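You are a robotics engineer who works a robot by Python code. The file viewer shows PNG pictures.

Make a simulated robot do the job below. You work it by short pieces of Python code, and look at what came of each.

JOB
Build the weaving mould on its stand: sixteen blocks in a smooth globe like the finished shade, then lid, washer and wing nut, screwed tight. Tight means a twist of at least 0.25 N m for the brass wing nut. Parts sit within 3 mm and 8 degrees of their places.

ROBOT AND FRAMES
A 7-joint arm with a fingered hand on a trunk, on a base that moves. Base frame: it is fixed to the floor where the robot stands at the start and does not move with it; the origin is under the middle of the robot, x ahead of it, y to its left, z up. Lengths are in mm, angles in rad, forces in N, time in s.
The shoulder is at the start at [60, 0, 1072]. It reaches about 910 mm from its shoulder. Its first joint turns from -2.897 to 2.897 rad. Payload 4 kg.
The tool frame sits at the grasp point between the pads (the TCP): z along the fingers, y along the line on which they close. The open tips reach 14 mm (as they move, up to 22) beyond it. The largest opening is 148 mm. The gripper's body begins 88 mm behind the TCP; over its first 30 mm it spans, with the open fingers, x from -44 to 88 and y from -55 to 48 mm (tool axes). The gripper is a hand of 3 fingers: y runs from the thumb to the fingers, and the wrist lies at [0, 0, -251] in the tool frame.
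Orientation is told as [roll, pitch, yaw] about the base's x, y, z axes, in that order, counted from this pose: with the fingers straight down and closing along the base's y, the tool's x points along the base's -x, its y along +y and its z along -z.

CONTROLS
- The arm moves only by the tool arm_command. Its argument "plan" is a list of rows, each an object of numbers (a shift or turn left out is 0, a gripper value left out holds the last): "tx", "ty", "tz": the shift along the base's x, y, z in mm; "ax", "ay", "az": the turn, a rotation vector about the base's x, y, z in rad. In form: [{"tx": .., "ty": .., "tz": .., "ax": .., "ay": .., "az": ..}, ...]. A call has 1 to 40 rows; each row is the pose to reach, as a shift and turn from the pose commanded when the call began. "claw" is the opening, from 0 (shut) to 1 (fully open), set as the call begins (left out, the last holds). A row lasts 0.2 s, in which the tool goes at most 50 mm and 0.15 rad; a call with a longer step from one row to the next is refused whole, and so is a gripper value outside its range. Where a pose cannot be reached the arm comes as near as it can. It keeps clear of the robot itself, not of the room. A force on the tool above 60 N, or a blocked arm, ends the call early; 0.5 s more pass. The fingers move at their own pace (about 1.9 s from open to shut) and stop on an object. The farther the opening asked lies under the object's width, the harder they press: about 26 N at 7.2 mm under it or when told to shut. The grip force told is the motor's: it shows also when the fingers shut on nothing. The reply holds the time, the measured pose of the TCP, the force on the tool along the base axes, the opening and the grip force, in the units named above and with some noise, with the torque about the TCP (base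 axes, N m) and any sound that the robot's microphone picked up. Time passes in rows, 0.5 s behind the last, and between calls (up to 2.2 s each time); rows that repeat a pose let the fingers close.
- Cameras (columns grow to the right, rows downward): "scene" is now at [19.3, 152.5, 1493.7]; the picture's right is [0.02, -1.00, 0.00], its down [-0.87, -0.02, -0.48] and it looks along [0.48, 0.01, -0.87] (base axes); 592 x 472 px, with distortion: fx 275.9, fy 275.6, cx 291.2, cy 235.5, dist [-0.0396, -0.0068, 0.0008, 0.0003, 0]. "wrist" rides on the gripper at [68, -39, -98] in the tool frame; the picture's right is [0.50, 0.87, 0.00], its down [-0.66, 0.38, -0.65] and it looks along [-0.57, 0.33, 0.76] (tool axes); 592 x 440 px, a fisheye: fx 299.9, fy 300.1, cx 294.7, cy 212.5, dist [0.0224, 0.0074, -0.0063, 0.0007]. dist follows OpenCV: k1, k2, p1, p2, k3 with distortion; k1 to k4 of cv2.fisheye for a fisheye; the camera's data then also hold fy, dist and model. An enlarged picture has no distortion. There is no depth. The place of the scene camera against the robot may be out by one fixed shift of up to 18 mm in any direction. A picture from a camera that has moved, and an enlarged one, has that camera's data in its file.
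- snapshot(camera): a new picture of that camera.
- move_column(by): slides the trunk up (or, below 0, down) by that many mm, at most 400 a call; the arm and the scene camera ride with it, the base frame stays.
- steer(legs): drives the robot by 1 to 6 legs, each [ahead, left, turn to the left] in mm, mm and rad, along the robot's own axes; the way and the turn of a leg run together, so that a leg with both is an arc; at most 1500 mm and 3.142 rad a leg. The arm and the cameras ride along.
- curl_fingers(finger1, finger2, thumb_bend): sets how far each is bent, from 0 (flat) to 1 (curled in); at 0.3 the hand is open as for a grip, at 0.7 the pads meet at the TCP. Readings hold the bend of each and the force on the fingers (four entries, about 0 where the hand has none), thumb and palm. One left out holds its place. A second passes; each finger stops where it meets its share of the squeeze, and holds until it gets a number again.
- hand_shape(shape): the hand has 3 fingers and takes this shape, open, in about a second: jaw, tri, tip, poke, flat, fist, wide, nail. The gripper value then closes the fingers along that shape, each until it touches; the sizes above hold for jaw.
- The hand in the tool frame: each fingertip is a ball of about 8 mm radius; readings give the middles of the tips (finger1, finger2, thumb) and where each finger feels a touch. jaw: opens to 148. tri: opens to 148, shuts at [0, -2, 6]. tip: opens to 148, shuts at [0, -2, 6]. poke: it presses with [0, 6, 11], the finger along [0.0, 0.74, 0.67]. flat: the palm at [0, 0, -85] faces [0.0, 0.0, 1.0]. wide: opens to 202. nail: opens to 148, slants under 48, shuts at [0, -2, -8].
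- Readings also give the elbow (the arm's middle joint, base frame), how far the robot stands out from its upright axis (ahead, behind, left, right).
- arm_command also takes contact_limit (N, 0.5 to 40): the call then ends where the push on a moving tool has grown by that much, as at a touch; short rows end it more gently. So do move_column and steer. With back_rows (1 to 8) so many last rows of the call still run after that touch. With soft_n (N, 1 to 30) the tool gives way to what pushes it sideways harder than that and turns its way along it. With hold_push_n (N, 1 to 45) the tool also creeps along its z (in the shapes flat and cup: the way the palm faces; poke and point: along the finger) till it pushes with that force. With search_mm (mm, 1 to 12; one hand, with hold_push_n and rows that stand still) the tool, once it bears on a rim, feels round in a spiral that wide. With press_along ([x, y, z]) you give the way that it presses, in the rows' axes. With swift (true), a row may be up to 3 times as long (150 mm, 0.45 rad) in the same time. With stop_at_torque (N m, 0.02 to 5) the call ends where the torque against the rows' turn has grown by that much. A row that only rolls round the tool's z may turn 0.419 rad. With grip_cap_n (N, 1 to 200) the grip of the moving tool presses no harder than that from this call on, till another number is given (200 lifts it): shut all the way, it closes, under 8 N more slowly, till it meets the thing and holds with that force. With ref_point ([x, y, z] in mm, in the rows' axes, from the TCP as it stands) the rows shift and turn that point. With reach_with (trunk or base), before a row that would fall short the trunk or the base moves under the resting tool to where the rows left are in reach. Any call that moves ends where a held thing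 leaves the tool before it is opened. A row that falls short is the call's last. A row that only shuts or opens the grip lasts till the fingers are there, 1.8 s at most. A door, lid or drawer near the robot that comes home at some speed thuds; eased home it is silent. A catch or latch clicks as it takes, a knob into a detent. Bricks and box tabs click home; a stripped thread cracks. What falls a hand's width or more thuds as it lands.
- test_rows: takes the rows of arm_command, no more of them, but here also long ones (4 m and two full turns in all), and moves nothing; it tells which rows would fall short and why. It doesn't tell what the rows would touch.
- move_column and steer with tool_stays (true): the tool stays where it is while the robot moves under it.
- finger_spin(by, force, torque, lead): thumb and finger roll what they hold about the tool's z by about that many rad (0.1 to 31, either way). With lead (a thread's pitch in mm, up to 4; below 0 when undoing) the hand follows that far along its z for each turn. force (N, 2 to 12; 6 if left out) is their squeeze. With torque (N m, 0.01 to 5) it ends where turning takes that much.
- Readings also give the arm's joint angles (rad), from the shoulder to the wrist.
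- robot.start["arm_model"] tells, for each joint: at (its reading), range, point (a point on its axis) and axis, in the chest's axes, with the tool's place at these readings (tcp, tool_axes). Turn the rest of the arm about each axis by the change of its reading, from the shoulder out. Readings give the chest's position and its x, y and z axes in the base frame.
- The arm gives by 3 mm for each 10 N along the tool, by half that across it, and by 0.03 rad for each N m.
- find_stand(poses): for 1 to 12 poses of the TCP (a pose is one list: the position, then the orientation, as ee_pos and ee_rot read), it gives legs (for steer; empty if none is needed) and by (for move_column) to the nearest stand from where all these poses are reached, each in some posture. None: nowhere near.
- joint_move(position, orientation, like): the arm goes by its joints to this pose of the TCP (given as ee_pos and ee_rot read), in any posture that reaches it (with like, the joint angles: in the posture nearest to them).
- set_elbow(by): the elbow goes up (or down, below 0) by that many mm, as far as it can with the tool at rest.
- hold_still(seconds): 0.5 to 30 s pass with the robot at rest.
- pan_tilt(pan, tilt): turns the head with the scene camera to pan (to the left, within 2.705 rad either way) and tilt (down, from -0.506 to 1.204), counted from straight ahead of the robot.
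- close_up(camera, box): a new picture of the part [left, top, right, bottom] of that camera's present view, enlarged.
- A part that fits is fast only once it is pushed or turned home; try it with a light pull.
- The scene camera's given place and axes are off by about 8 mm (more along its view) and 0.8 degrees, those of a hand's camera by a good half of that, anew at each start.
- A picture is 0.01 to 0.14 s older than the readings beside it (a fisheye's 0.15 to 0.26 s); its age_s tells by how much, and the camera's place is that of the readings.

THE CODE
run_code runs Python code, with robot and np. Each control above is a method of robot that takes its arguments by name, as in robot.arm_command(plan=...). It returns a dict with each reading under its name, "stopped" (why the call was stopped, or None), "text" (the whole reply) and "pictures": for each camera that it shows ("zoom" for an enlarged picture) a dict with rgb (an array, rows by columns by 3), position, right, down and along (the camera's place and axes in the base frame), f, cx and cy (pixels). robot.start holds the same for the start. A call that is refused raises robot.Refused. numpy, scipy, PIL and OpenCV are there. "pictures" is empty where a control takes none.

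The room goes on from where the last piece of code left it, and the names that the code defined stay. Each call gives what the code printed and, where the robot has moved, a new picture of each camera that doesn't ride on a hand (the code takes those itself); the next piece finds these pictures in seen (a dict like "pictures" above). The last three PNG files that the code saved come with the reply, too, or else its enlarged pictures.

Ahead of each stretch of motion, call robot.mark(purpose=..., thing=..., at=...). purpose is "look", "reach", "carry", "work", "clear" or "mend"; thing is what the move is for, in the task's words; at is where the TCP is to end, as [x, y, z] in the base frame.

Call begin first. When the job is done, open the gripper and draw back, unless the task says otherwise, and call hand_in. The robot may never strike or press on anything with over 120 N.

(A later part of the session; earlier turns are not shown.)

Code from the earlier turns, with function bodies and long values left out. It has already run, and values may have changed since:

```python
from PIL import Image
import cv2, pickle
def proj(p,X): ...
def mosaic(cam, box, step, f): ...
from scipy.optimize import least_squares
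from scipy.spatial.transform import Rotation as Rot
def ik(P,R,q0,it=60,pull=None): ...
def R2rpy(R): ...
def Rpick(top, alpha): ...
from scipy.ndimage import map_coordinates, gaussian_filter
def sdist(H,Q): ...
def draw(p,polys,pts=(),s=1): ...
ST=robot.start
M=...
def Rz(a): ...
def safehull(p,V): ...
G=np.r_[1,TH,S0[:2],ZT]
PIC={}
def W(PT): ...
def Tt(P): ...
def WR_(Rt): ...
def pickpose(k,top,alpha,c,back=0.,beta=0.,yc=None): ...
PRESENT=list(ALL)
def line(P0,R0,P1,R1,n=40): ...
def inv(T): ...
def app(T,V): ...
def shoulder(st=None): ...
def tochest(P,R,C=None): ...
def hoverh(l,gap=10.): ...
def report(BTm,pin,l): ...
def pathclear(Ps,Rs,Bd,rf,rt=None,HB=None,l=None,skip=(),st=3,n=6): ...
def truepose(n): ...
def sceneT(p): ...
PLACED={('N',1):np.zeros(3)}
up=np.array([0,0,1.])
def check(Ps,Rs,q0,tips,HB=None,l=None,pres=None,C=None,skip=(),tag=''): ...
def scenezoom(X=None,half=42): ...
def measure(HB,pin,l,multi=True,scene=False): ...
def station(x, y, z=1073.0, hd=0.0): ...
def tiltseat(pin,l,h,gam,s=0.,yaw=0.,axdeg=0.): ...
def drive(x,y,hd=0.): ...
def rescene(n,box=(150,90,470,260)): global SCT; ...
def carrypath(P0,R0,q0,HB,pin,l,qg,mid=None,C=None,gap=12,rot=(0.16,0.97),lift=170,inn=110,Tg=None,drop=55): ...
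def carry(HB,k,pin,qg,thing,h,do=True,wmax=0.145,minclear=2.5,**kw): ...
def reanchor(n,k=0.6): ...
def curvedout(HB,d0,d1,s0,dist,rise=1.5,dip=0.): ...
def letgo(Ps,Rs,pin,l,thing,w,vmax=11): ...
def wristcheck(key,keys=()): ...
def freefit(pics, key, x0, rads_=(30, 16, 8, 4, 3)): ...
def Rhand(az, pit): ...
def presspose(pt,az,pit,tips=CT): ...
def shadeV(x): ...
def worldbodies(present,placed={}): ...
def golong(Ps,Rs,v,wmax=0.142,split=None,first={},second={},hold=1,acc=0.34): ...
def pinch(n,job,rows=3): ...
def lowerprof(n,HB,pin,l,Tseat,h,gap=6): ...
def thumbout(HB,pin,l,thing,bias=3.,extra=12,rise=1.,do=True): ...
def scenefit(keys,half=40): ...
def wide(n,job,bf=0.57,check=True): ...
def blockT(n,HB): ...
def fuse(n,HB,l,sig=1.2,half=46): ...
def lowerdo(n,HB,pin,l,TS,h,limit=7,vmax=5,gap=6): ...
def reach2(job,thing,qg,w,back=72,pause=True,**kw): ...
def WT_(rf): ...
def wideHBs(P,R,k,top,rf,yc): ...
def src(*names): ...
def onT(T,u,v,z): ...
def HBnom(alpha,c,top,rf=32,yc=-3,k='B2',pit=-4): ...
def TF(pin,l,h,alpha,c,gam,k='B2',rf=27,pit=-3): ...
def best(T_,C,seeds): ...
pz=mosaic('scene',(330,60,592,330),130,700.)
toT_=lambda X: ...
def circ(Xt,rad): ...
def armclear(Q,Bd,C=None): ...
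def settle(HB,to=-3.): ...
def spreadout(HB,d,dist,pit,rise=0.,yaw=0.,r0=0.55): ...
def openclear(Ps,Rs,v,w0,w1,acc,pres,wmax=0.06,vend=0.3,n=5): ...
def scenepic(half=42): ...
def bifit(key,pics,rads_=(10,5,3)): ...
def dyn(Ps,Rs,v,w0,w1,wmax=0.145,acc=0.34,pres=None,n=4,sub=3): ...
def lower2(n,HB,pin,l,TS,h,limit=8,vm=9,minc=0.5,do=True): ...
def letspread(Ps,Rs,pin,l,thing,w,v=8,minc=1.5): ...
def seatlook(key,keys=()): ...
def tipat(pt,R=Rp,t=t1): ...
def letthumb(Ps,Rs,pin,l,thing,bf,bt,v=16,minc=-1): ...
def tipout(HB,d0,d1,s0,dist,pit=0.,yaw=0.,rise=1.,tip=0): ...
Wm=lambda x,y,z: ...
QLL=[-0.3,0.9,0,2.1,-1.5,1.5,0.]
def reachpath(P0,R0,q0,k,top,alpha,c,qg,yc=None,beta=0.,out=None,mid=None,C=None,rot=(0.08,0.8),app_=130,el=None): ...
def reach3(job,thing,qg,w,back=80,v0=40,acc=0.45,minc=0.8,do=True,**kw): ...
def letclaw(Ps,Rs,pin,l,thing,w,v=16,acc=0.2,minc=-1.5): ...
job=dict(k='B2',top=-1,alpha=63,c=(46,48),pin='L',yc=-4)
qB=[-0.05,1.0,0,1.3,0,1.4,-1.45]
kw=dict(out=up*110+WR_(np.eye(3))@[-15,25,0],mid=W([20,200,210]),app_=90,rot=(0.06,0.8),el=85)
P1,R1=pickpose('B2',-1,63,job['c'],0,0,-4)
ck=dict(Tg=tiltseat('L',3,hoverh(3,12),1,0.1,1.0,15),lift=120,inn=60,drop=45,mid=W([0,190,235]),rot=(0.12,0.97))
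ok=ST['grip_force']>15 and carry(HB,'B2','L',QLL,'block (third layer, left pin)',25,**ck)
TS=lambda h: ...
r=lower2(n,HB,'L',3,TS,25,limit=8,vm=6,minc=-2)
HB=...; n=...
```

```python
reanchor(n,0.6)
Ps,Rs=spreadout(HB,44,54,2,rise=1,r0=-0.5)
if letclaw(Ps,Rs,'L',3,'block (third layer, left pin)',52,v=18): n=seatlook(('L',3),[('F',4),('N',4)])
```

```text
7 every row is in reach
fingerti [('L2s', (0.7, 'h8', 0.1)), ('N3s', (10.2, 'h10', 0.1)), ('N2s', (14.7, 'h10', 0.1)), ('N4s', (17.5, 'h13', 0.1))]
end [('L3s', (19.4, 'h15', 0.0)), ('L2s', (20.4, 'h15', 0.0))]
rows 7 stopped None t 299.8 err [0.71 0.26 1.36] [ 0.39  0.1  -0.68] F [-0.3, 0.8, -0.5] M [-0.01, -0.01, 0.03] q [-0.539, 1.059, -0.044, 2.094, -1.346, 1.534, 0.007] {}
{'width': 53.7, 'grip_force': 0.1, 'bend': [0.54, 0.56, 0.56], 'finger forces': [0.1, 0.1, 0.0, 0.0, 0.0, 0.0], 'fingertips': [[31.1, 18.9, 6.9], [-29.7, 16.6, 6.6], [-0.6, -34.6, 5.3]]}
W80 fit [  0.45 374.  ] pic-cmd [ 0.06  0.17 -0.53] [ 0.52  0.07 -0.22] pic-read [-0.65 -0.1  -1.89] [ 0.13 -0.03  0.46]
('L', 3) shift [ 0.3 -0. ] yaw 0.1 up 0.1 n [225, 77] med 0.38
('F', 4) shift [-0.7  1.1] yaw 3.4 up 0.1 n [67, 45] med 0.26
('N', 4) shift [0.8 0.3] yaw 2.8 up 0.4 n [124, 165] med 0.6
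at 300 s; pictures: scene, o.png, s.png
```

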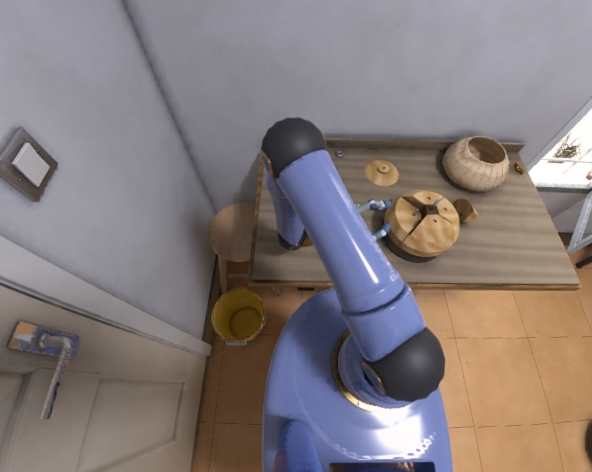

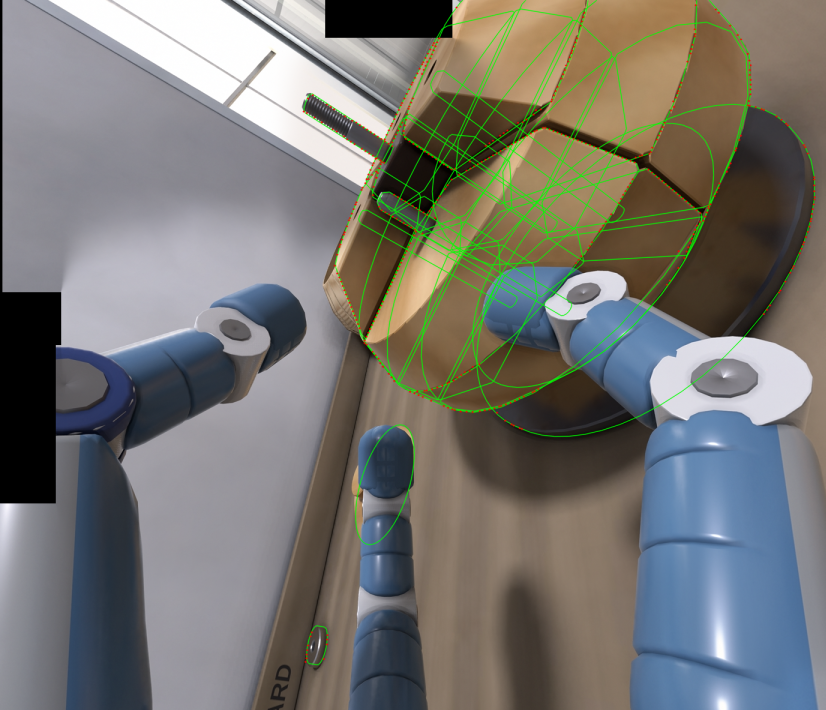

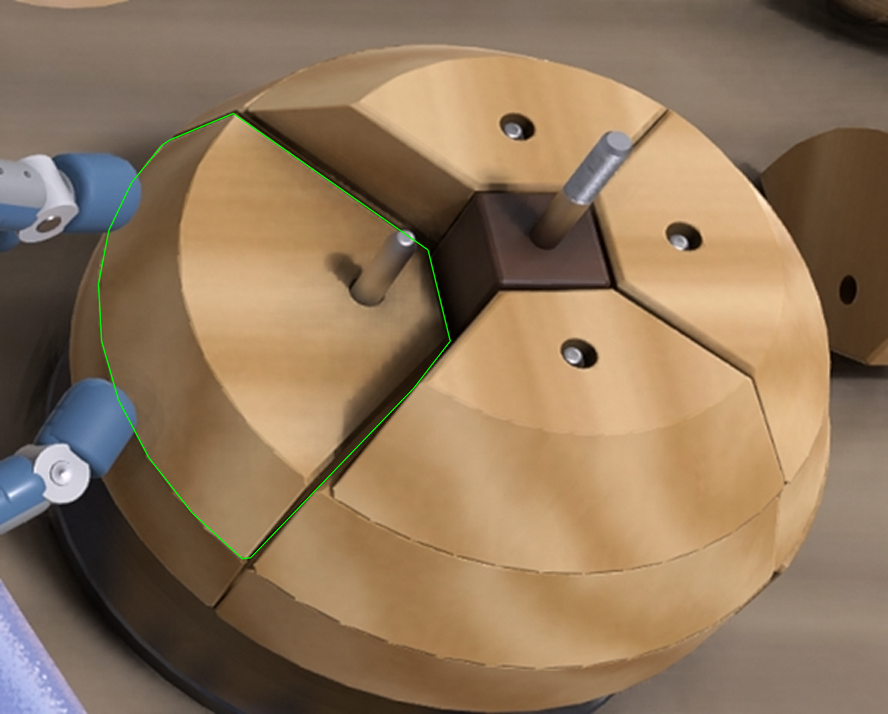

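```python
reanchor(n,0.7);PLACED['F',4]=np.array([0.2,0.6,0.018]);PLACED['N',4]=np.array([0.6,0.7,0.043])
job=dict(k='D1',top=-1,alpha=76,c=(44,31),pin='L',yc=-4)
qB=[0.6,1.2,0,0.8,0,1.4,-2.1]
kw=dict(out=up*150+WR_(np.eye(3))@[0,20,0],mid=W([30,-10,290]),app_=130,rot=(0.06,0.8),el=95)
reach3(job,'block (top layer, left pin)',qB,68,do=False,v0=35,**kw)
P1,R1=pickpose('D1',-1,76,job['c'],0,0,-4);HBx=HBnom(76,(43,29.5),-1,rf=28,k='D1',pit=-3);pres=[k for k in PRESENT if k!='D1'];tp=WT_(28)
print([app(inv(HBx),t).round(1) for t in tp])
q,_=ik(*tochest(P1,R1),qB)
a,b=carrypath(P1,R1,q,HBx,'L',4,QLL,Tg=tiltseat('L',4,hoverh(4,13),5,0,1.5,25),lift=190,inn=60,drop=75,mid=W([0,0,310]),rot=(0.14,0.97))
q=check(a,b,q,tp,HBx,4,pres=pres,skip=('table',),tag='carry')
Tb=tiltseat('L',4,18.5,8,0.6,1.5,28)@inv(HBx);a,b=line(a[-1],b[-1],Tb[:3,3],Tb[:3,:3],20);q=check(a,b,q,tp,pres=pres,tag='lower')
Image.fromarray(cv2.resize(pz['rgb'],None,fx=.1,fy=.1)).save('s.png')
```

```text
reach rows 23 ik 0.0 margin 0.23 q [ 0.7   1.25  0.21  0.78 -0.35  1.34 -2.06] arm [('table', 73), ('wall', 120), ('trunk', 126)]
     [('D1', (2.8, 'h31', 0.99)), ('table', (14.0, 'h31', 0.99)), ('L3s', (16.6, 'h15', 0.0)), ('L2s', (16.9, 'h15', 0.0)), ('R3s', (32.0, 'h6', 0.99))]
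[('D1', (2.8, 'h15', 4.2)), ('table', (14.0, 'h31', 4.6)), ('L3s', (19.3, 'h15', 0.1)), ('L2s', (20.7, 'h15', 0.1)), ('R3s', (32.0, 'h7', 4.5))]
22 every row is in reach
fingertips at the last pose, as now bent (base frame): [[674.0, -52.
[array([ 36.1, -19.4,  20.7]), array([ 24.8, -19.4,  65.8]), array([28.5, 18.5, 42.7])]
carry rows 25 ik 0.0 margin 0.12 q [-0.76  1.   -0.47  2.44 -1.76  1.18  0.3 ] arm [('table', 127), ('wall', 130), ('trunk', 48)]
     [('N4s', (2.4, 'h9', 0.99)), ('pinL', (4.6, 'h15', 0.99)), ('F4s', (9.5, 'blk', 0.99)), ('stud', (9.8, 'blk', 0.99)), ('post', (10.0, 'blk', 0.99))]
lower rows 2 ik 0.0 margin 0.13 q [-0.73  1.02 -0.45  2.43 -1.78  1.14  0.32] arm [('table', 115), ('L2s', 164), ('trunk', 46)]
     [('L3s', (-5.1, 'h6', 0.95)), ('pinL', (0.3, 'h15', 0.6)), ('N3s', (1.0, 'h6', 0.95)), ('N4s', (1.8, 'h6', 0.9)), ('post', (18.2, 'h15', 0.3))]
at 300 s; pictures: scene, s.png
```

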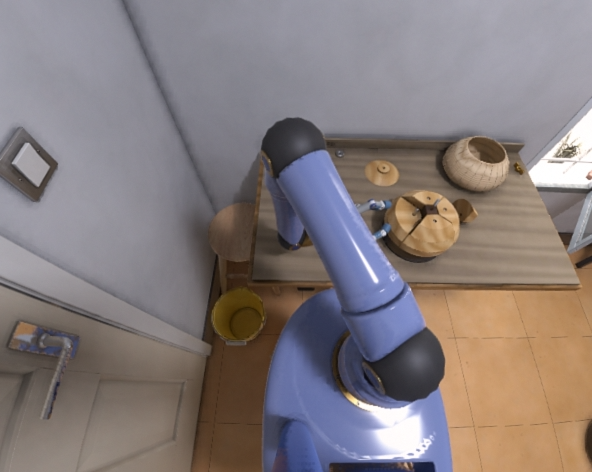

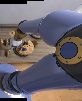

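```python
for al,c,rf in((76,(42,34),27),(73,(42,34),27),(73,(41,35),29),(71,(41,35),28),(73,(43,33),30)):
    HBx=HBnom(al,(c[0]-0.5,c[1]-1.5),-1,rf=rf,k='D1',pit=-3);tp=WT_(rf);P1,R1=pickpose('D1',-1,al,c,0,0,-4);q,e=ik(*tochest(P1,R1),qB)
    Tb=tiltseat('L',4,19,8,0.6,1.5,al-45)@inv(HBx);print(al,c,rf,q[3].round(2),round(e,1),[(k,v[0],v[1]) for k,v in pathclear([Tb[:3,3]],[Tb[:3,:3]],worldbodies(pres),tp,n=4)])
job=dict(k='D1',top=-1,alpha=73,c=(42,34),pin='L',yc=-3.5)
kw['el']=98
reach3(job,'block (top layer, left pin)',qB,72,do=False,v0=35,**kw)
Image.fromarray(cv2.resize(pz['rgb'],None,fx=.1,fy=.1)).save('s.png')
```

```text
76 (42, 34) 27 0.8 0.0 [('L3s', -4.1, 'h6'), ('N3s', 0.5, 'h6'), ('N4s', 1.0, 'h7'), ('pinL', 3.4, 'h15')]
73 (42, 34) 27 0.67 0.0 [('L3s', -3.5, 'h7'), ('N3s', 2.9, 'h6'), ('N4s', 3.6, 'h7'), ('pinL', 4.4, 'h15')]
73 (41, 35) 29 0.68 0.0 [('L3s', -2.8, 'h7'), ('N4s', 1.9, 'h10'), ('N3s', 2.4, 'h6'), ('pinL', 6.3, 'h15')]
71 (41, 35) 28 0.58 0.0 [('L3s', -3.1, 'h7'), ('N4s', 3.5, 'h10'), ('N3s', 3.8, 'h7'), ('pinL', 6.6, 'h15')]
73 (43, 33) 30 0.66 0.0 [('L3s', -2.7, 'h7'), ('N4s', 3.5, 'h10'), ('N3s', 3.6, 'h6'), ('pinL', 4.4, 'h15')]
reach rows 23 ik 0.0 margin 0.21 q [ 0.68  1.3   0.2   0.67 -0.36  1.44 -2.07] arm [('table', 73), ('wall', 121), ('trunk', 126)]
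     [('D1', (3.3, 'h31', 0.99)), ('table', (14.7, 'h31', 0.99)), ('L3s', (16.1, 'h15', 0.0)), ('L2s', (16.3, 'h15', 0.0)), ('R3s', (32.8, 'h7', 0.99))]
[('D1', (3.3, 'h31', 4.2)), ('table', (14.7, 'h31', 4.6)), ('L3s', (18.8, 'h15', 0.1)), ('L2s', (19.9, 'h15', 0.1)), ('R3s', (32.7, 'h8', 4.5))]
22 every row is in reach
fingertips at the last pose, as now bent (base frame): [[669.0, -54.
at 300 s; pictures: scene, s.png
```

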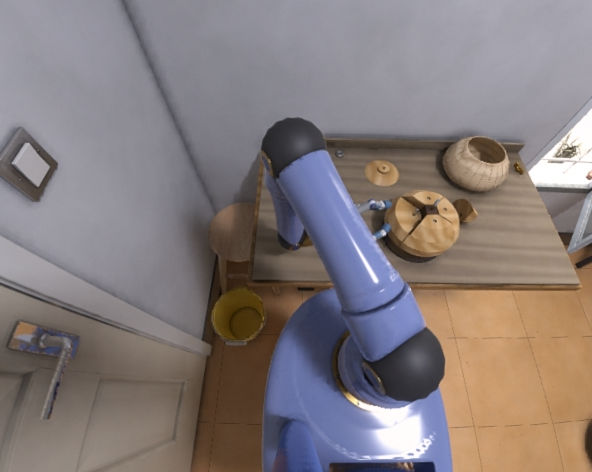

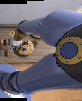

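```python
job=dict(k='D1',top=-1,alpha=73,c=(43,33),pin='L',yc=-3.5);P1,R1=pickpose('D1',-1,73,job['c'],0,0,-3.5)
n=reach3(job,'block (top layer, left pin)',qB,72,v0=35,**kw)
if n and np.linalg.norm(truepose(n)[:3,3]-P1)<2.5:
    HB=wide(n,job,bf=0.585);HB=settle(HB,-3)
```

```text
reach rows 23 ik 0.0 margin 0.21 q [ 0.68  1.31  0.2   0.66 -0.36  1.45 -2.07] arm [('table', 73), ('wall', 121), ('trunk', 126)]
     [('D1', (3.3, 'h31', 0.99)), ('table', (13.7, 'h31', 0.99)), ('L3s', (16.1, 'h15', 0.0)), ('L2s', (16.3, 'h15', 0.0)), ('R3s', (33.0, 'h7', 0.99))]
[('D1', (3.3, 'h31', 4.2)), ('table', (13.7, 'h31', 4.6)), ('L3s', (18.8, 'h15', 0.1)), ('L2s', (19.9, 'h15', 0.1)), ('R3s', (32.9, 'h8', 4.5))]
22 every row is in reach
fingertips at the last pose, as now bent (base frame): [[670.0, -54.
rows 22 stopped None t 304.5 err [-0.86 -0.39  2.09] [0.06 0.21 0.11] F [0.1, -0.3, 0.1] M [0.01, -0.03, -0.03] q [0.698, 1.122, 0.211, 0.782, -0.349, 1.513, -2.079] {}
W81 fit [  0.32 336.  ] pic-cmd [-0.67 -0.34  1.64] [0.14 0.32 0.2 ] pic-read [ 0.19  0.05 -0.45] [0.08 0.11 0.08]
rows 7 stopped None t 306.1 err [-1.38  1.02  1.18] [0.06 0.21 0.11] F [-0.2, 0.8, -0.6] M [0.0, 0.01, 0.02] q [0.674, 1.304, 0.197, 0.656, -0.358, 1.456, -2.07] {}
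W82 fit [  0.4 251. ] pic-cmd [-0.1   0.56  0.46] [0.12 0.14 0.05] pic-read [ 1.28 -0.46 -0.71] [ 0.07 -0.08 -0.07]
[array([ 45.4, -26.1,   7.1]), array([ 22. , -26.8,  78. ]), array([34.2, 39.8, 43.4])]
before [array([ 45.4, -26.1,   7.1]), array([ 22. , -26.8,  78. ]), array([34.2, 39.8, 43.4])]
{'width': 31.4, 'grip_force': 21.1, 'bend': [0.56, 0.57, 0.66], 'finger forces': [11.1, 10.4, 0.0, 0.0, 20.7, 0.0], 'fingertips': [[26.8, 18.2, 7.0], [-27.0, 18.6, 5.8], [0.5, -18.9, 8.2]], 'touch': [[26.8, 14.5, 5.7], [-26.7, 13.3, 6.5], [0.0, -13.3, 7.5]]}
inhand 155 / 173 shift [-0.66  2.14 -0.32] turn (pitch,yaw,roll) [-0.19  0.04  1.04]
(np.float64(-0.2), np.float64(1.0)) [array([ 40.1, -16.5,  16.1]), array([ 25.5, -17.9,  67.8]), array([31.2, 20.1, 41.5])]
at 307 s; pictures: scene, o.png, w.png
```

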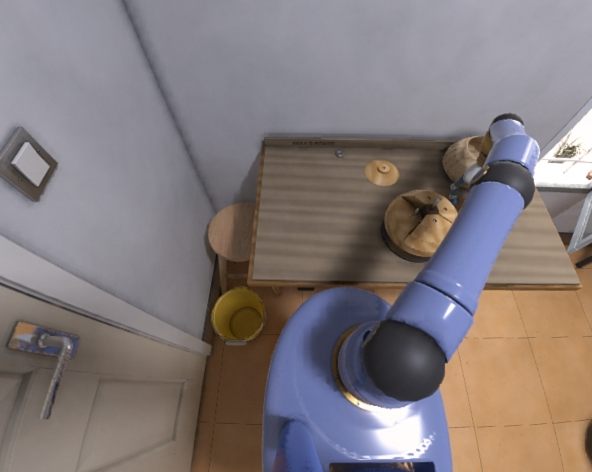

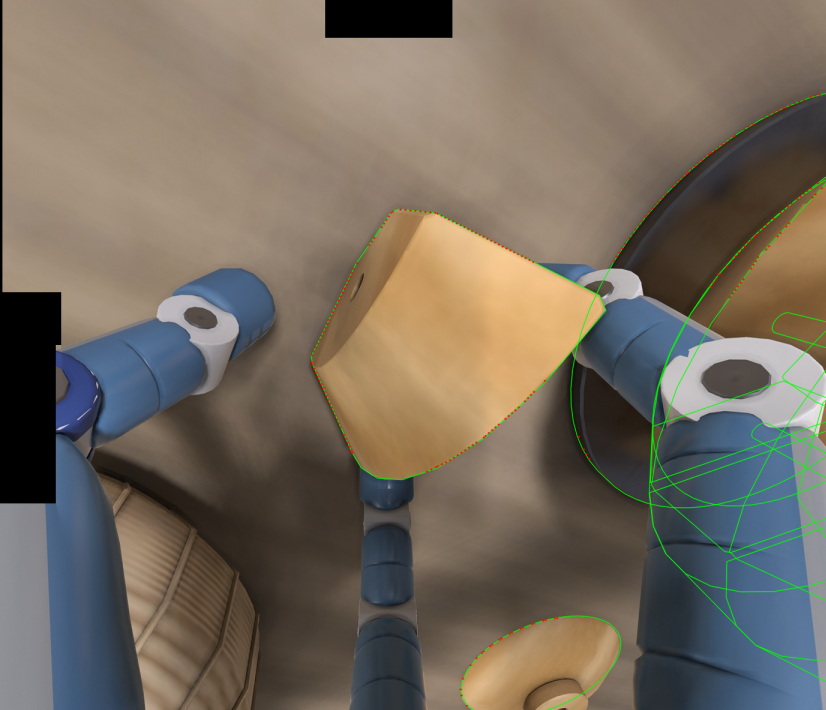

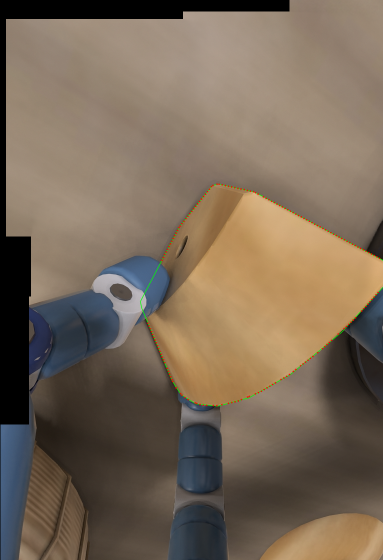

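```python
ck=dict(Tg=tiltseat('L',4,hoverh(4,14),5,0.4,1.0,28),lift=170,inn=60,drop=75,mid=W([-10,10,310]),rot=(0.12,0.97))
ok=carry(HB,'D1','L',QLL,'block (top layer, left pin)',20,minclear=1.5,**ck)
if ok:
    n,HB=measure(HB,'L',4,multi=True);fuse(n,HB,4);report(blockT(n,HB),'L',4)
    for h,g,ax in((19,8,28),(20,8,35),(19,10,35),(21,8,35)):
        T_=tiltseat('L',4,h,g,0.6,1.0,ax)@inv(HB);print(h,g,ax,pathclear([T_[:3,3]],[T_[:3,:3]],worldbodies(PRESENT),ST['fingertips'],n=4))
```

```text
carry rows 23 ik 0.0 margin 0.15 q [-0.4   0.88 -0.12  2.4  -1.76  1.47  0.14] arm [('table', 132), ('stud', 133), ('trunk', 62)]
     [('N4s', (2.3, 'h10', 0.99)), ('stud', (10.2, 'blk', 0.99)), ('F4s', (10.5, 'blk', 0.99)), ('pinL', (10.7, 'h15', 0.99)), ('post', (11.1, 'blk', 0.99))]
24 every row is in reach
fingertips at the last pose, as now bent (base frame): [[569.0, 110.0, 907.0], True
rows 24 stopped None t 312.4 err [-0.7   1.81  1.11] [-0.19 -0.16 -0.06] F [0.7, 0.0, -0.7] M [0.01, -0.03, 0.04] q [-0.377, 0.88, -0.094, 2.403, -1.763, 1.492, 0.133] {}
{'width': 30.5, 'grip_force': 22.0, 'bend': [0.58, 0.58, 0.66], 'finger forces': [11.9, 10.7, 0.1, 0.0, 21.6, 0.1], 'fingertips': [[26.1, 17.1, 5.5], [-26.2, 17.1, 6.1], [-0.2, -20.3, 9.0]], 'touch': [[26.0, 11.7, 5.4], [-26.1, 12.3, 7.4], [0.2, -15.6, 8.3]]}
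inhand 124 / 154 shift [-0.4  -1.87 -0.1 ] turn (pitch,yaw,roll) [-3.11  1.67 -0.08]
W83 fit [  0.3 181. ] pic-cmd [ 0.57  0.54 -0.14] [ 0.08  0.07 -0.37] pic-read [ 1.27 -1.26 -1.26] pitch (np.float64(-6.1), np.float64(1.1)) tips [array([ 39.5, -18.9,  16.2]), array([ 25.1, -19.8,  66.4]), array([32.8, 18.2, 42.3])]
hole offset [-0.05  2.04 40.93] turn [ 7.22  3.85 -1.1 ]
fuse shift [-0.47  0.46 -0.09] turn [-0.04 -0.02  0.07] cam [0.02 0.01 0.04] pts 49 48 med 0.07
hole offset [-0.5   2.49 40.85] turn [ 7.18  3.84 -1.03]
19 8 28 [('L3s', (-4.2, 'h6', 0.0)), ('N3s', (0.2, 'h6', 0.0)), ('N4s', (0.5, 'h7', 0.0)), ('pinL', (5.4, 'h15', 0.0))]
20 8 35 [('L3s', (-2.7, 'h6', 0.0)), ('N4s', (0.2, 'h7', 0.0)), ('N3s', (1.1, 'h6', 0.0)), ('pinL', (5.4, 'h15', 0.0))]
19 10 35 [('L3s', (-1.6, 'h6', 0.0)), ('N4s', (0.3, 'h7', 0.0)), ('N3s', (1.9, 'h6', 0.0)), ('pinL', (5.5, 'h15', 0.0))]
21 8 35 [('L3s', (-1.8, 'h6', 0.0)), ('N4s', (0.2, 'h7', 0.0)), ('N3s', (1.8, 'h6', 0.0)), ('pinL', (5.4, 'h15', 0.0))]
at 312 s; pictures: scene, o.png, s.png
```

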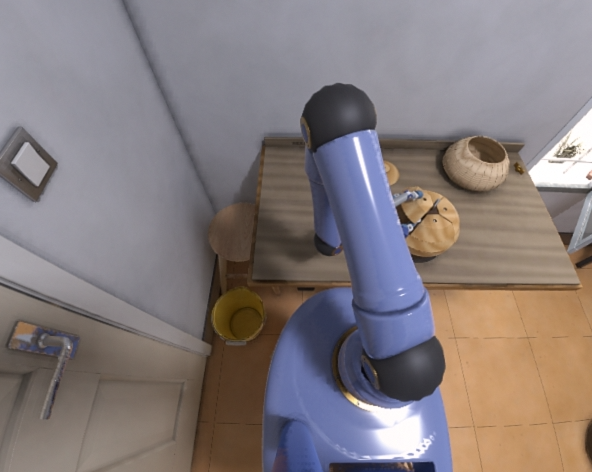

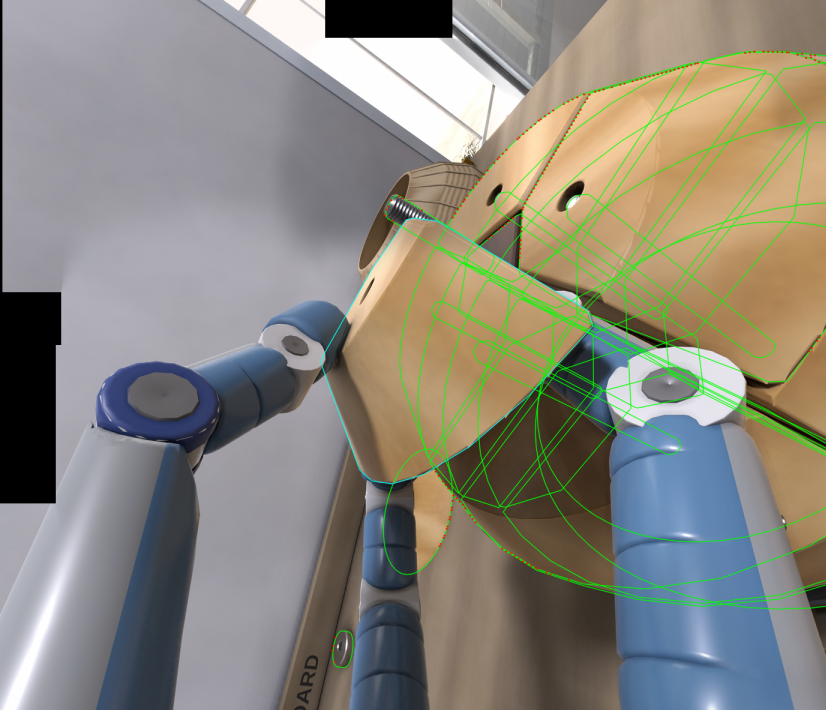

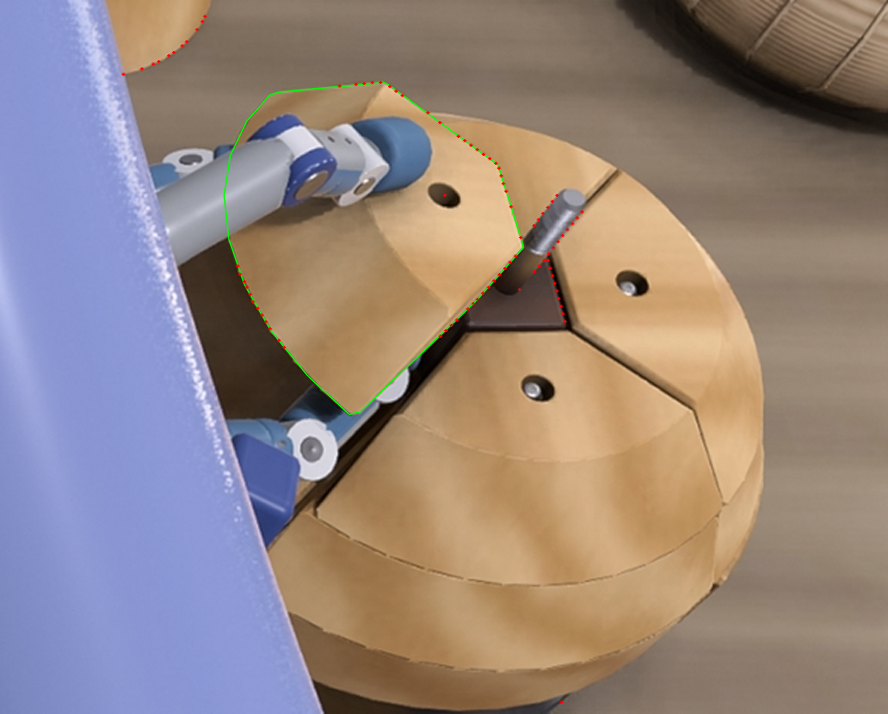

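```python
TS=lambda h:tiltseat('L',4,h,np.interp(h,[19.5,25,34],[10.5,8,7]),0.7,0.5,32)
r=lower2(n,HB,'L',4,TS,19.5,limit=6,vm=5,minc=-2)
if r:
    n,HB=measure(HB,'L',4,multi=False)
```

```text
lower rows 3 ik 0.0 margin 0.16 q [-0.36  0.92 -0.09  2.41 -1.82  1.46  0.17] arm [('table', 110), ('L2s', 164), ('trunk', 51)]
     [('L3s', (-0.9, 'h6', 0.99)), ('N4s', (-0.1, 'h8', 0.61)), ('N3s', (2.4, 'h6', 0.99)), ('pinL', (5.3, 'h15', 0.45)), ('post', (17.1, 'h15', 0.36))]
7 every row is in reach
fingertips at the  ('L3s', (-0.9, 'h6', 0.99))
rows 7 stopped None t 314.0 err [-0.98 -0.02  0.5 ] [-0.11 -0.33 -0.13] F [-0.9, 2.2, 0.1] M [-0.05, 0.03, -0.02] q [-0.363, 0.922, -0.094, 2.405, -1.81, 1.468, 0.176] {}
{'width': 30.7, 'grip_force': 22.6, 'bend': [0.58, 0.58, 0.66], 'finger forces': [12.3, 10.6, 0.1, 0.0, 22.2, 0.0], 'fingertips': [[26.1, 17.1, 5.5], [-26.2, 17.1, 6.1], [0.1, -20.3, 9.3]], 'touch': [[25.3, 11.2, 6.2], [-25.5, 12.0, 6.4], [0.9, -16.0, 8.8]]}
inhand 130 / 155 shift [-0.16 -0.08 -0.07] turn (pitch,yaw,roll) [ 0.11  0.25 -0.11]
W84 fit [  0.3 220. ] pic-cmd [ 0.45  0.22 -0.47] [-0.24 -0.47 -0.32] pic-read [ 1.43  0.24 -0.97] pitch (np.float64(-5.9), np.float64(1.0)) tips [array([ 39.4, -19. ,  16. ]), array([ 25.2, -19.9,  66.3]), array([32.5, 18.1, 41.7])]
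hole offset [ 0.43 -0.02 19.5 ] turn [8.37 5.13 0.24]
at 314 s; pictures: scene, o.png
```

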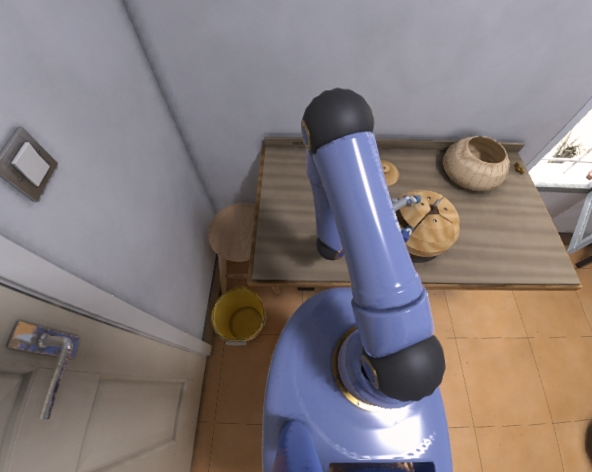

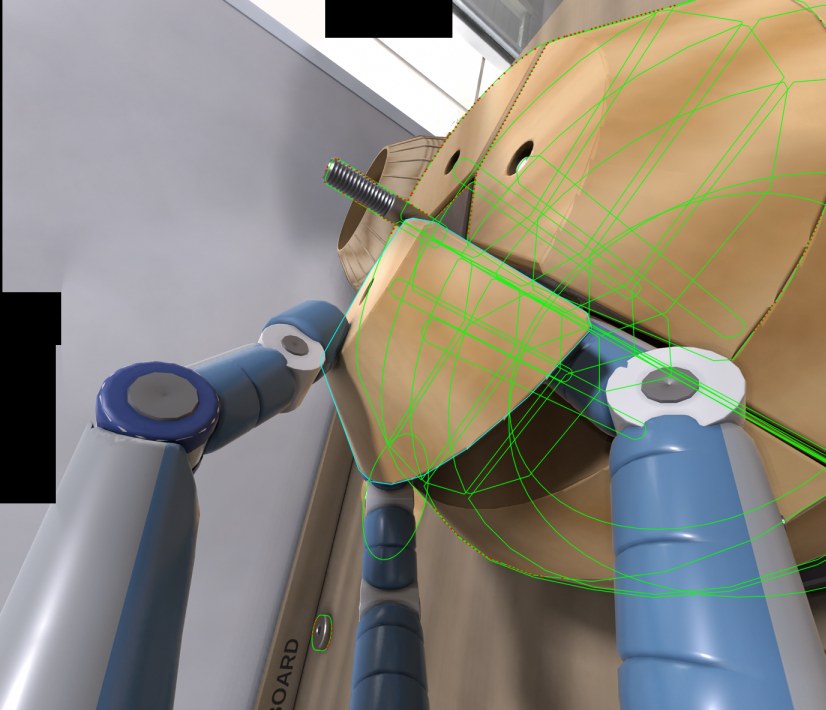

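```python
reanchor(n,0.6)
Ps,Rs=curvedout(HB,48,26,20,66,rise=1.0)
if letclaw(Ps,Rs,'L',4,'block (top layer, left pin)',46,v=22,acc=0.17,minc=-2): n=seatlook(('L',4),[('F',4),('N',4),('R',4)])
```

```text
8 every row is in reach
fingerti [('L3s', (-0.1, 'h6', 0.1)), ('N4s', (0.5, 'h10', 0.1)), ('N3s', (3.4, 'h6', 0.1)), ('pinL', (4.9, 'h15', 0.1))]
end [('L3s', (21.7, 'h15', 0.0)), ('L4s', (22.1, 'h15', 0.0))]
rows 8 stopped None t 316.1 err [-0.94  1.07 -0.02] [ 0.19 -0.05  0.06] F [-0.9, -0.2, -0.5] M [0.03, 0.02, 0.01] q [-0.482, 0.913, 0.019, 2.375, -1.607, 1.52, 0.126] {}
{'width': 48.2, 'grip_force': 0.1, 'bend': [0.55, 0.58, 0.58], 'finger forces': [0.0, 0.0, 0.0, 0.0, 0.0, 0.0], 'fingertips': [[31.2, 18.2, 6.4], [-27.3, 15.7, 5.9], [-0.4, -31.4, 6.1]]}
W85 fit [  0.39 351.  ] pic-cmd [-1.56  0.65 -0.22] [0.35 0.04 0.29] pic-read [-0.61 -0.42 -0.2 ] [0.16 0.09 0.23]
('L', 4) shift [ 0.1 -0.1] yaw 0.3 up 0.3 n [198, 103] med 0.37
('F', 4) shift [ 0.3 -0.3] yaw 0.3 up 0.1 n [48, 24] med 0.31
('N', 4) shift [0.7 0.6] yaw 2.4 up 0.1 n [139, 156] med 0.34
('R', 4) shift [0.6 0.9] yaw 1.0 up -0.1 n [51, 52] med 0.34
at 316 s; pictures: scene, o.png, s.png
```

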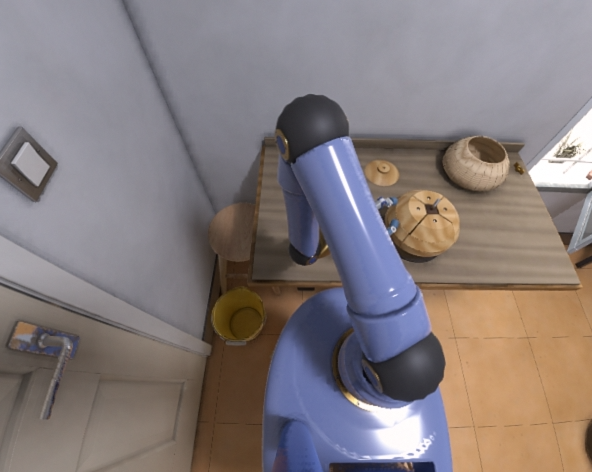

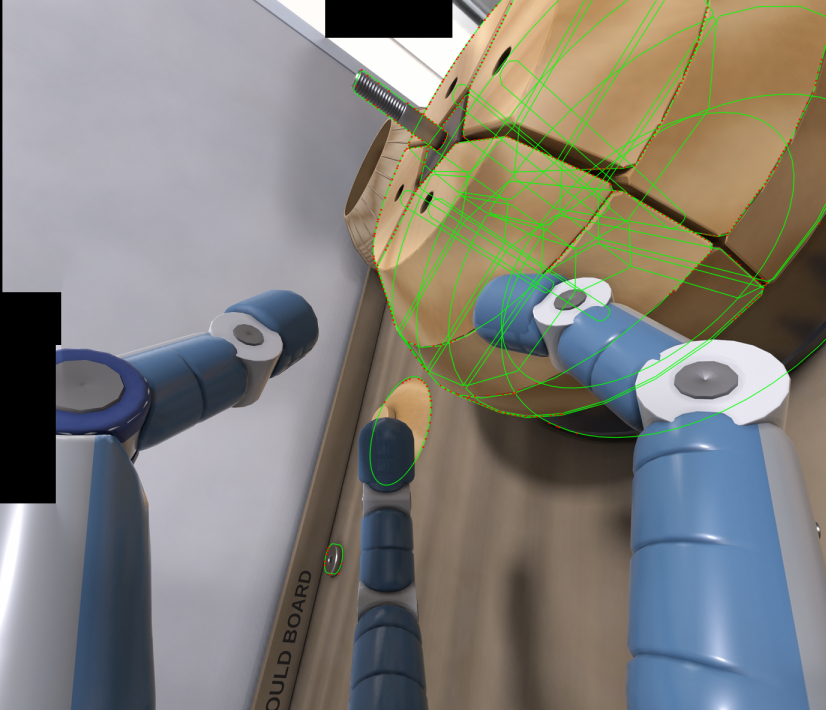

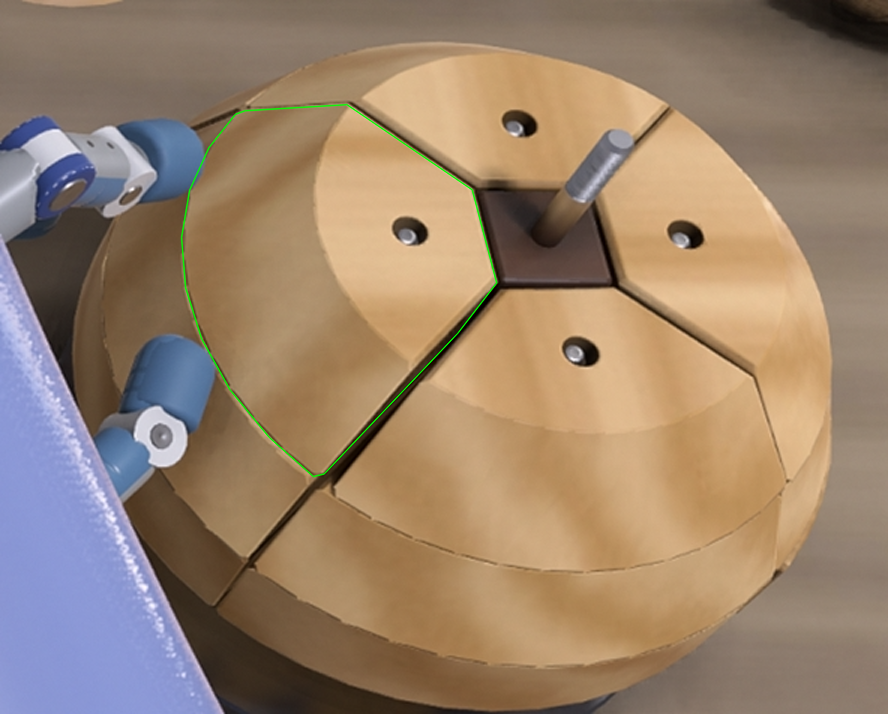

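```python
reanchor(n,0.7)
pl=scenezoom(W([M['lx'],M['ly'],12]),24);pw=scenezoom(W([M['wx'],M['wy'],4]),12)
Image.fromarray(np.hstack([pl['rgb'][:470],pw['rgb'][:470]])).save('a.png');print(pl['rgb'].shape,pw['rgb'].shape)
for nm,f in(('W36','b.png'),('W35','c.png')):
    T=PIC[nm]['T'];Cc=shoulder(PIC[nm]['st']);polys=[]
    for dz in(-162,-312,-450): polys.append(proj(T,np.array([Tt(app(Cc,[60+168*np.cos(a),168*np.sin(a),dz])) for a in np.linspace(0,2*np.pi,40)])))
    a=draw(T,polys);Image.fromarray(a[550:,:800]).save(f)
```

```text
(476, 592, 3) (476, 592, 3)
at 316 s; pictures: a.png, b.png, c.png
```

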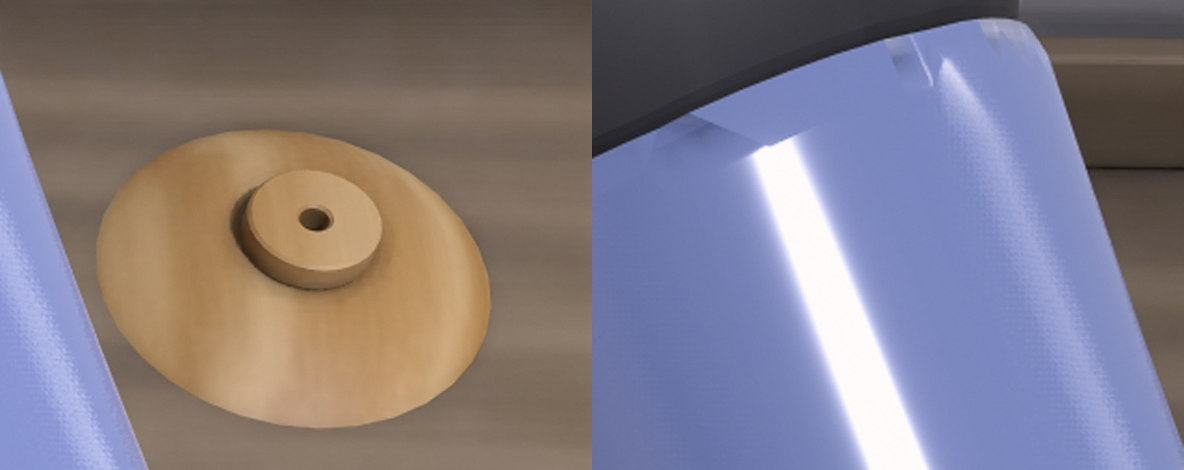

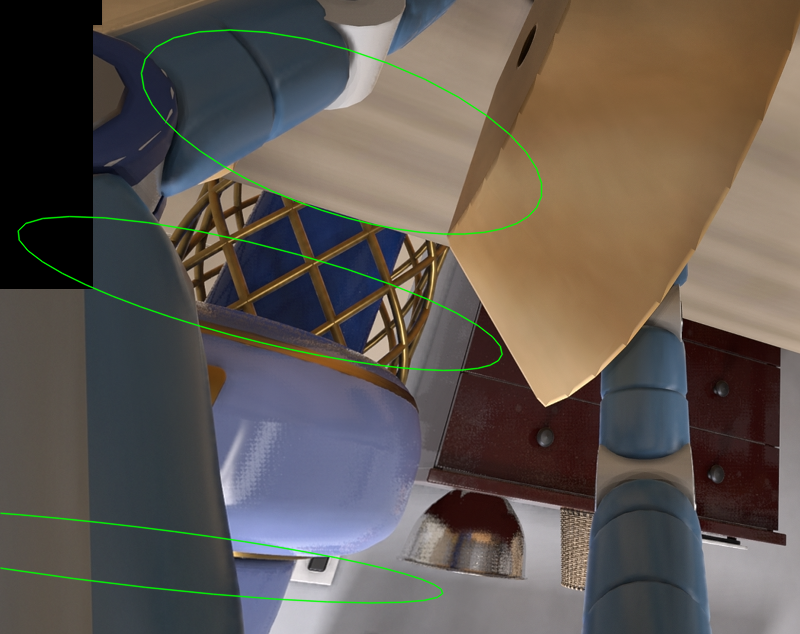

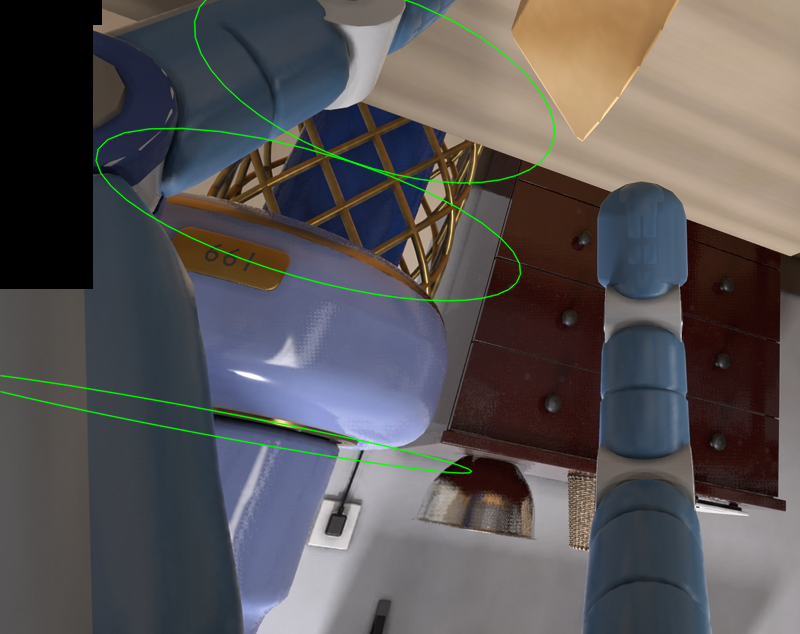

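```python
def rayT(T,u,v):
    d=T['along']+T['right']*(u-T['cx'])/T['f']+T['down']*(v-T['cy'])/T['f'];return T['position']*G[0],d/np.linalg.norm(d)
def triT(obs):
    A=np.zeros((3,3));b=np.zeros(3);L=[rayT(*o) for o in obs]
    for o,d in L: Pm=np.eye(3)-np.outer(d,d);A+=Pm;b+=Pm@o
    X=np.linalg.solve(A,b);return X,[round(float(np.linalg.norm(np.cross(X-o,d))),2) for o,d in L]
sh=(app(shoulder(PIC['W36']['st']),[60,0,0])-G[2:5])@Rz(G[1]);print('shoulder',sh)
X,e=triT([(PIC['W35']['T'],289,256+550),(PIC['W36']['T'],224,371+550)]);print('plate corner',X,e,X-sh,np.hypot(*(X-sh)[:2]))
for nm,pts in(('W35',[(446,350),(430,298),(478,146),(405,445)]),('W36',[(421,440),(416,403),(447,248)])):
    for u,v in pts:
        o,d=rayT(PIC[nm]['T'],u,v+550);t=((sh-o)[:2]@d[:2])/(d[:2]@d[:2]);Y=o+d*t;print(nm,'tangent radius',np.hypot(*(Y-sh)[:2]).round(),'z',Y[2].round())
pc=mosaic('scene',(300,265,400,310),100,1300.);T=sceneT(pc);Image.fromarray(pc['rgb']).save('a.png')
print('shoulder now',(app(shoulder(),[60,0,0])-G[2:5])@Rz(G[1]),'cam',T['position']*G[0])
for x in(-383,-356,-346):
  for z in(1071,1030):
    C=station(x,202,z);out=[]
    for th in(3,4,5,6,7,8,10,12,14):
        Rt=Rot.from_euler('y',-np.radians(th)).as_matrix()@Rpick(-1,np.pi/2);q,e=ik(*tochest(W([M['wx'],M['wy'],14/G[0]]),WR_(Rt),C),[0,1.3,0,0.6,0,1.2,-1.5])
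        if e<0.3: out.append((th,float(q[3].round(2))))
    print(x,z,out[:4])
```

```text
shoulder [-409.01 -190.6   310.42]
plate corner [-260.29 -179.91   60.62] [0.42, 0.42] [ 148.73   10.68 -249.8 ] 149.10853260886472
W35 tangent radius 125.0 z 68.0
W35 tangent radius 100.0 z 30.0
W35 tangent radius 99.0 z -121.0
W35 tangent radius 115.0 z 139.0
W36 tangent radius 126.0 z 65.0
W36 tangent radius 115.0 z 41.0
W36 tangent radius 101.0 z -80.0
shoulder now [-380.03  201.72  311.52] cam [-418.14  356.39  739.74]
-383 1071 [(12, 0.32), (14, 0.55)]
-383 1030 [(12, 0.4), (14, 0.59)]
-356 1071 [(6, 0.38), (7, 0.5), (8, 0.58), (10, 0.7)]
-356 1030 [(6, 0.44), (7, 0.53), (8, 0.61), (10, 0.73)]
-346 1071 [(4, 0.43), (5, 0.53), (6, 0.6), (7, 0.67)]
-346 1030 [(3, 0.32), (4, 0.47), (5, 0.56), (6, 0.63)]
at 316 s; pictures: a.png
```

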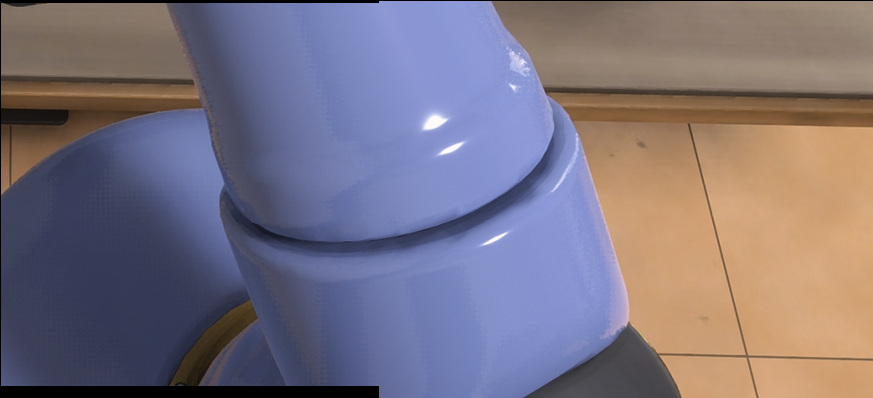

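```python
T=PIC['S5']['T'];sh=(app(shoulder(PIC['S5']['st']),[60,0,0])-G[2:5])@Rz(G[1]);print(sh,T['position']*G[0])
for z in(60,100,130):
    print(z,[(onT(T,u,v,z)-sh)[:2].round() for u,v in((150,1128),(230,965),(340,878),(480,851),(620,885),(720,957),(757,1000))])
print('table edge',[onT(T,u,v,z).round() for u,v,z in((480,822,0),(480,836,-12),(480,850,-40),(1000,832,0),(1000,846,-12),(1000,866,-40))])
Pw=W([M['wx'],M['wy'],14/G[0]]);Rw=WR_(Rpick(-1,np.pi/2))
print(robot.find_stand(poses=[list(map(float,Pw))+list(map(float,R2rpy(Rw)))])['text'])
for nm in('W40','W41','W63','W58'):
    pass
Image.fromarray(PIC['W40']['p']['rgb'][:420,700:]).save('a.png')
```

```text
[-382.65  202.04  310.33] [-418.14  356.39  739.74]
60 [array([ 45., 196.]), array([125., 159.]), array([173., 101.]), array([189.,  25.]), array([172., -48.]), array([135., -95.]), array([ 114., -110.])]
100 [array([ 41., 194.]), array([116., 158.]), array([160., 104.]), array([176.,  33.]), array([160., -36.]), array([125., -80.]), array([105., -95.])]
130 [array([ 37., 192.]), array([109., 158.]), array([151., 106.]), array([166.,  38.]), array([151., -27.]), array([118., -69.]), array([ 98., -83.])]
table edge [array([-156.,  215.,    0.]), array([-160.,  213.,  -12.]), array([-160.,  208.,  -40.]), array([-155.,  -91.,    0.]), array([-160.,  -96.,  -12.]), array([-163., -109.,  -40.])]
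legs: [[225.0, 0.0, 0.0], [0.0, 0.0, 0.262]]
by: 0.0
at 316 s; pictures: scene, a.png
```

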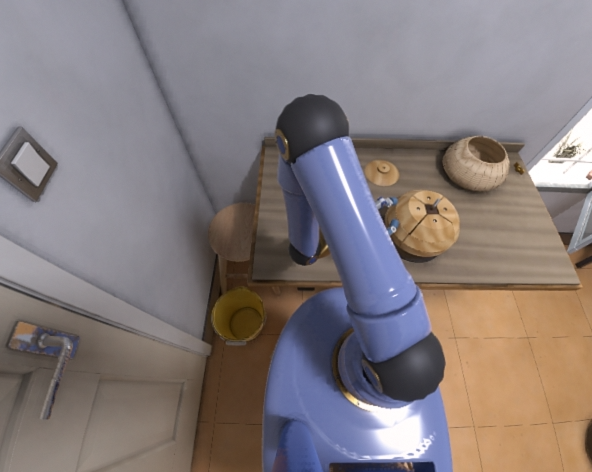

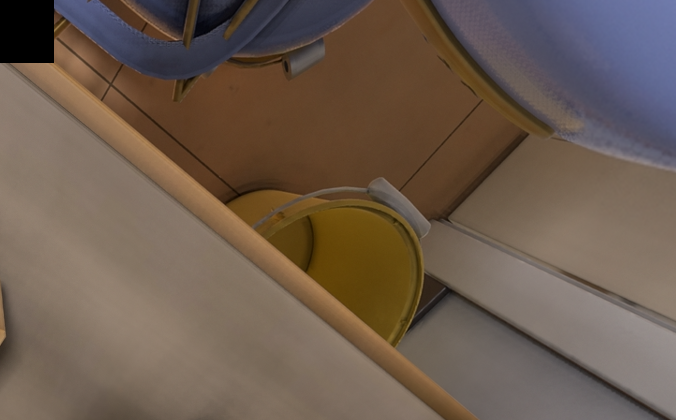

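```python
def circ3(c,r,n=72,R=np.eye(3),a0=0,a1=2*np.pi):
    t=np.linspace(a0,a1,n,endpoint=False);return np.asarray(c)+np.c_[r*np.cos(t),r*np.sin(t),0*t]@R.T
def snapcurve(T,X,rad,thr=1.5,occ=()):
    # X: closed curve in real table mm; returns points, normals, mask
    g=gaussian_filter(T['rgb'].astype(np.float32),(1,1,0));uv=proj(T,X/G[0]);d=np.roll(uv,-1,0)-np.roll(uv,1,0);nn=np.c_[d[:,1],-d[:,0]];nn/=np.linalg.norm(nn,axis=1)[:,None]
    s=np.arange(-rad,rad+.01,.25);Q=uv[:,None]+s[None,:,None]*nn[:,None]
    I=np.stack([map_coordinates(g[...,k],[Q[...,1],Q[...,0]],order=1,mode='nearest') for k in range(3)],-1);D=np.linalg.norm(np.gradient(I,axis=1),axis=2)*4
    j=D.argmax(1);ok=(D.max(1)>thr)&(j>0)&(j<len(s)-1)&(uv[:,0]>3)&(uv[:,1]>3)&(uv[:,0]<g.shape[1]-4)&(uv[:,1]<g.shape[0]-4)
    for V in occ:
        H=safehull(T,V)
        if H is not None: ok&=sdist(H,uv)>2
    return uv+s[j][:,None]*nn,nn,ok
def fitcurves(pics,f,x0,prior=None,rads_=(8,4,2),thr=1.5):
    x=np.array(x0,float)
    for rad in rads_:
        E=[[snapcurve(T,X,rad,thr,oc) for X in f(x,i)] for i,(T,oc) in enumerate(pics)]
        def res(x):
            r=[((proj(T,X/G[0])-e[0])*e[1]).sum(1)[e[2]] for i,(T,oc) in enumerate(pics) for X,e in zip(f(x,i),E[i])]
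            return np.concatenate(r+([prior(x)] if prior else []))
        s=least_squares(res,x,loss='cauchy',f_scale=max(0.7,rad/6));x=s.x
    print('fit',x.round(2),'n',len(s.fun),'med',np.median(np.abs(s.fun)).round(2))
    return x,[draw(T,[proj(T,X/G[0]) for X in f(x,i)],[e[0][e[2]] for e in E[i]]) for i,(T,oc) in enumerate(pics)]
T=sceneT(pl);c0=onT(T,293.5,279,0.5);k0=onT(T,315,219.5,24.7);print(c0,k0)
fl=lambda x,i:[circ3([x[0],x[1],0.5],x[2]),circ3([x[0],x[1],x[3]],x[4],48),circ3([x[0],x[1],x[3]],x[5],24)]
xl,ims=fitcurves([(T,())],fl,[*c0[:2],60,24.7,20,5]);Image.fromarray(cv2.resize(ims[0],None,fx=1.6,fy=1.6)).save('a.png')
print('knob foot',[(z,np.linalg.norm(onT(T,316,289,z)[:2]-xl[:2]).round(1)) for z in(10,12,14,16)])
```

```text
[243.64  60.87   0.5 ] [245.45  61.    24.7 ]
fit [245.71  61.22  59.65  24.46  19.9    4.54] n 142 med 0.24
knob foot [(10, np.float64(14.7)), (12, np.float64(16.3)), (14, np.float64(18.0)), (16, np.float64(19.7))]
at 316 s; pictures: a.png
```

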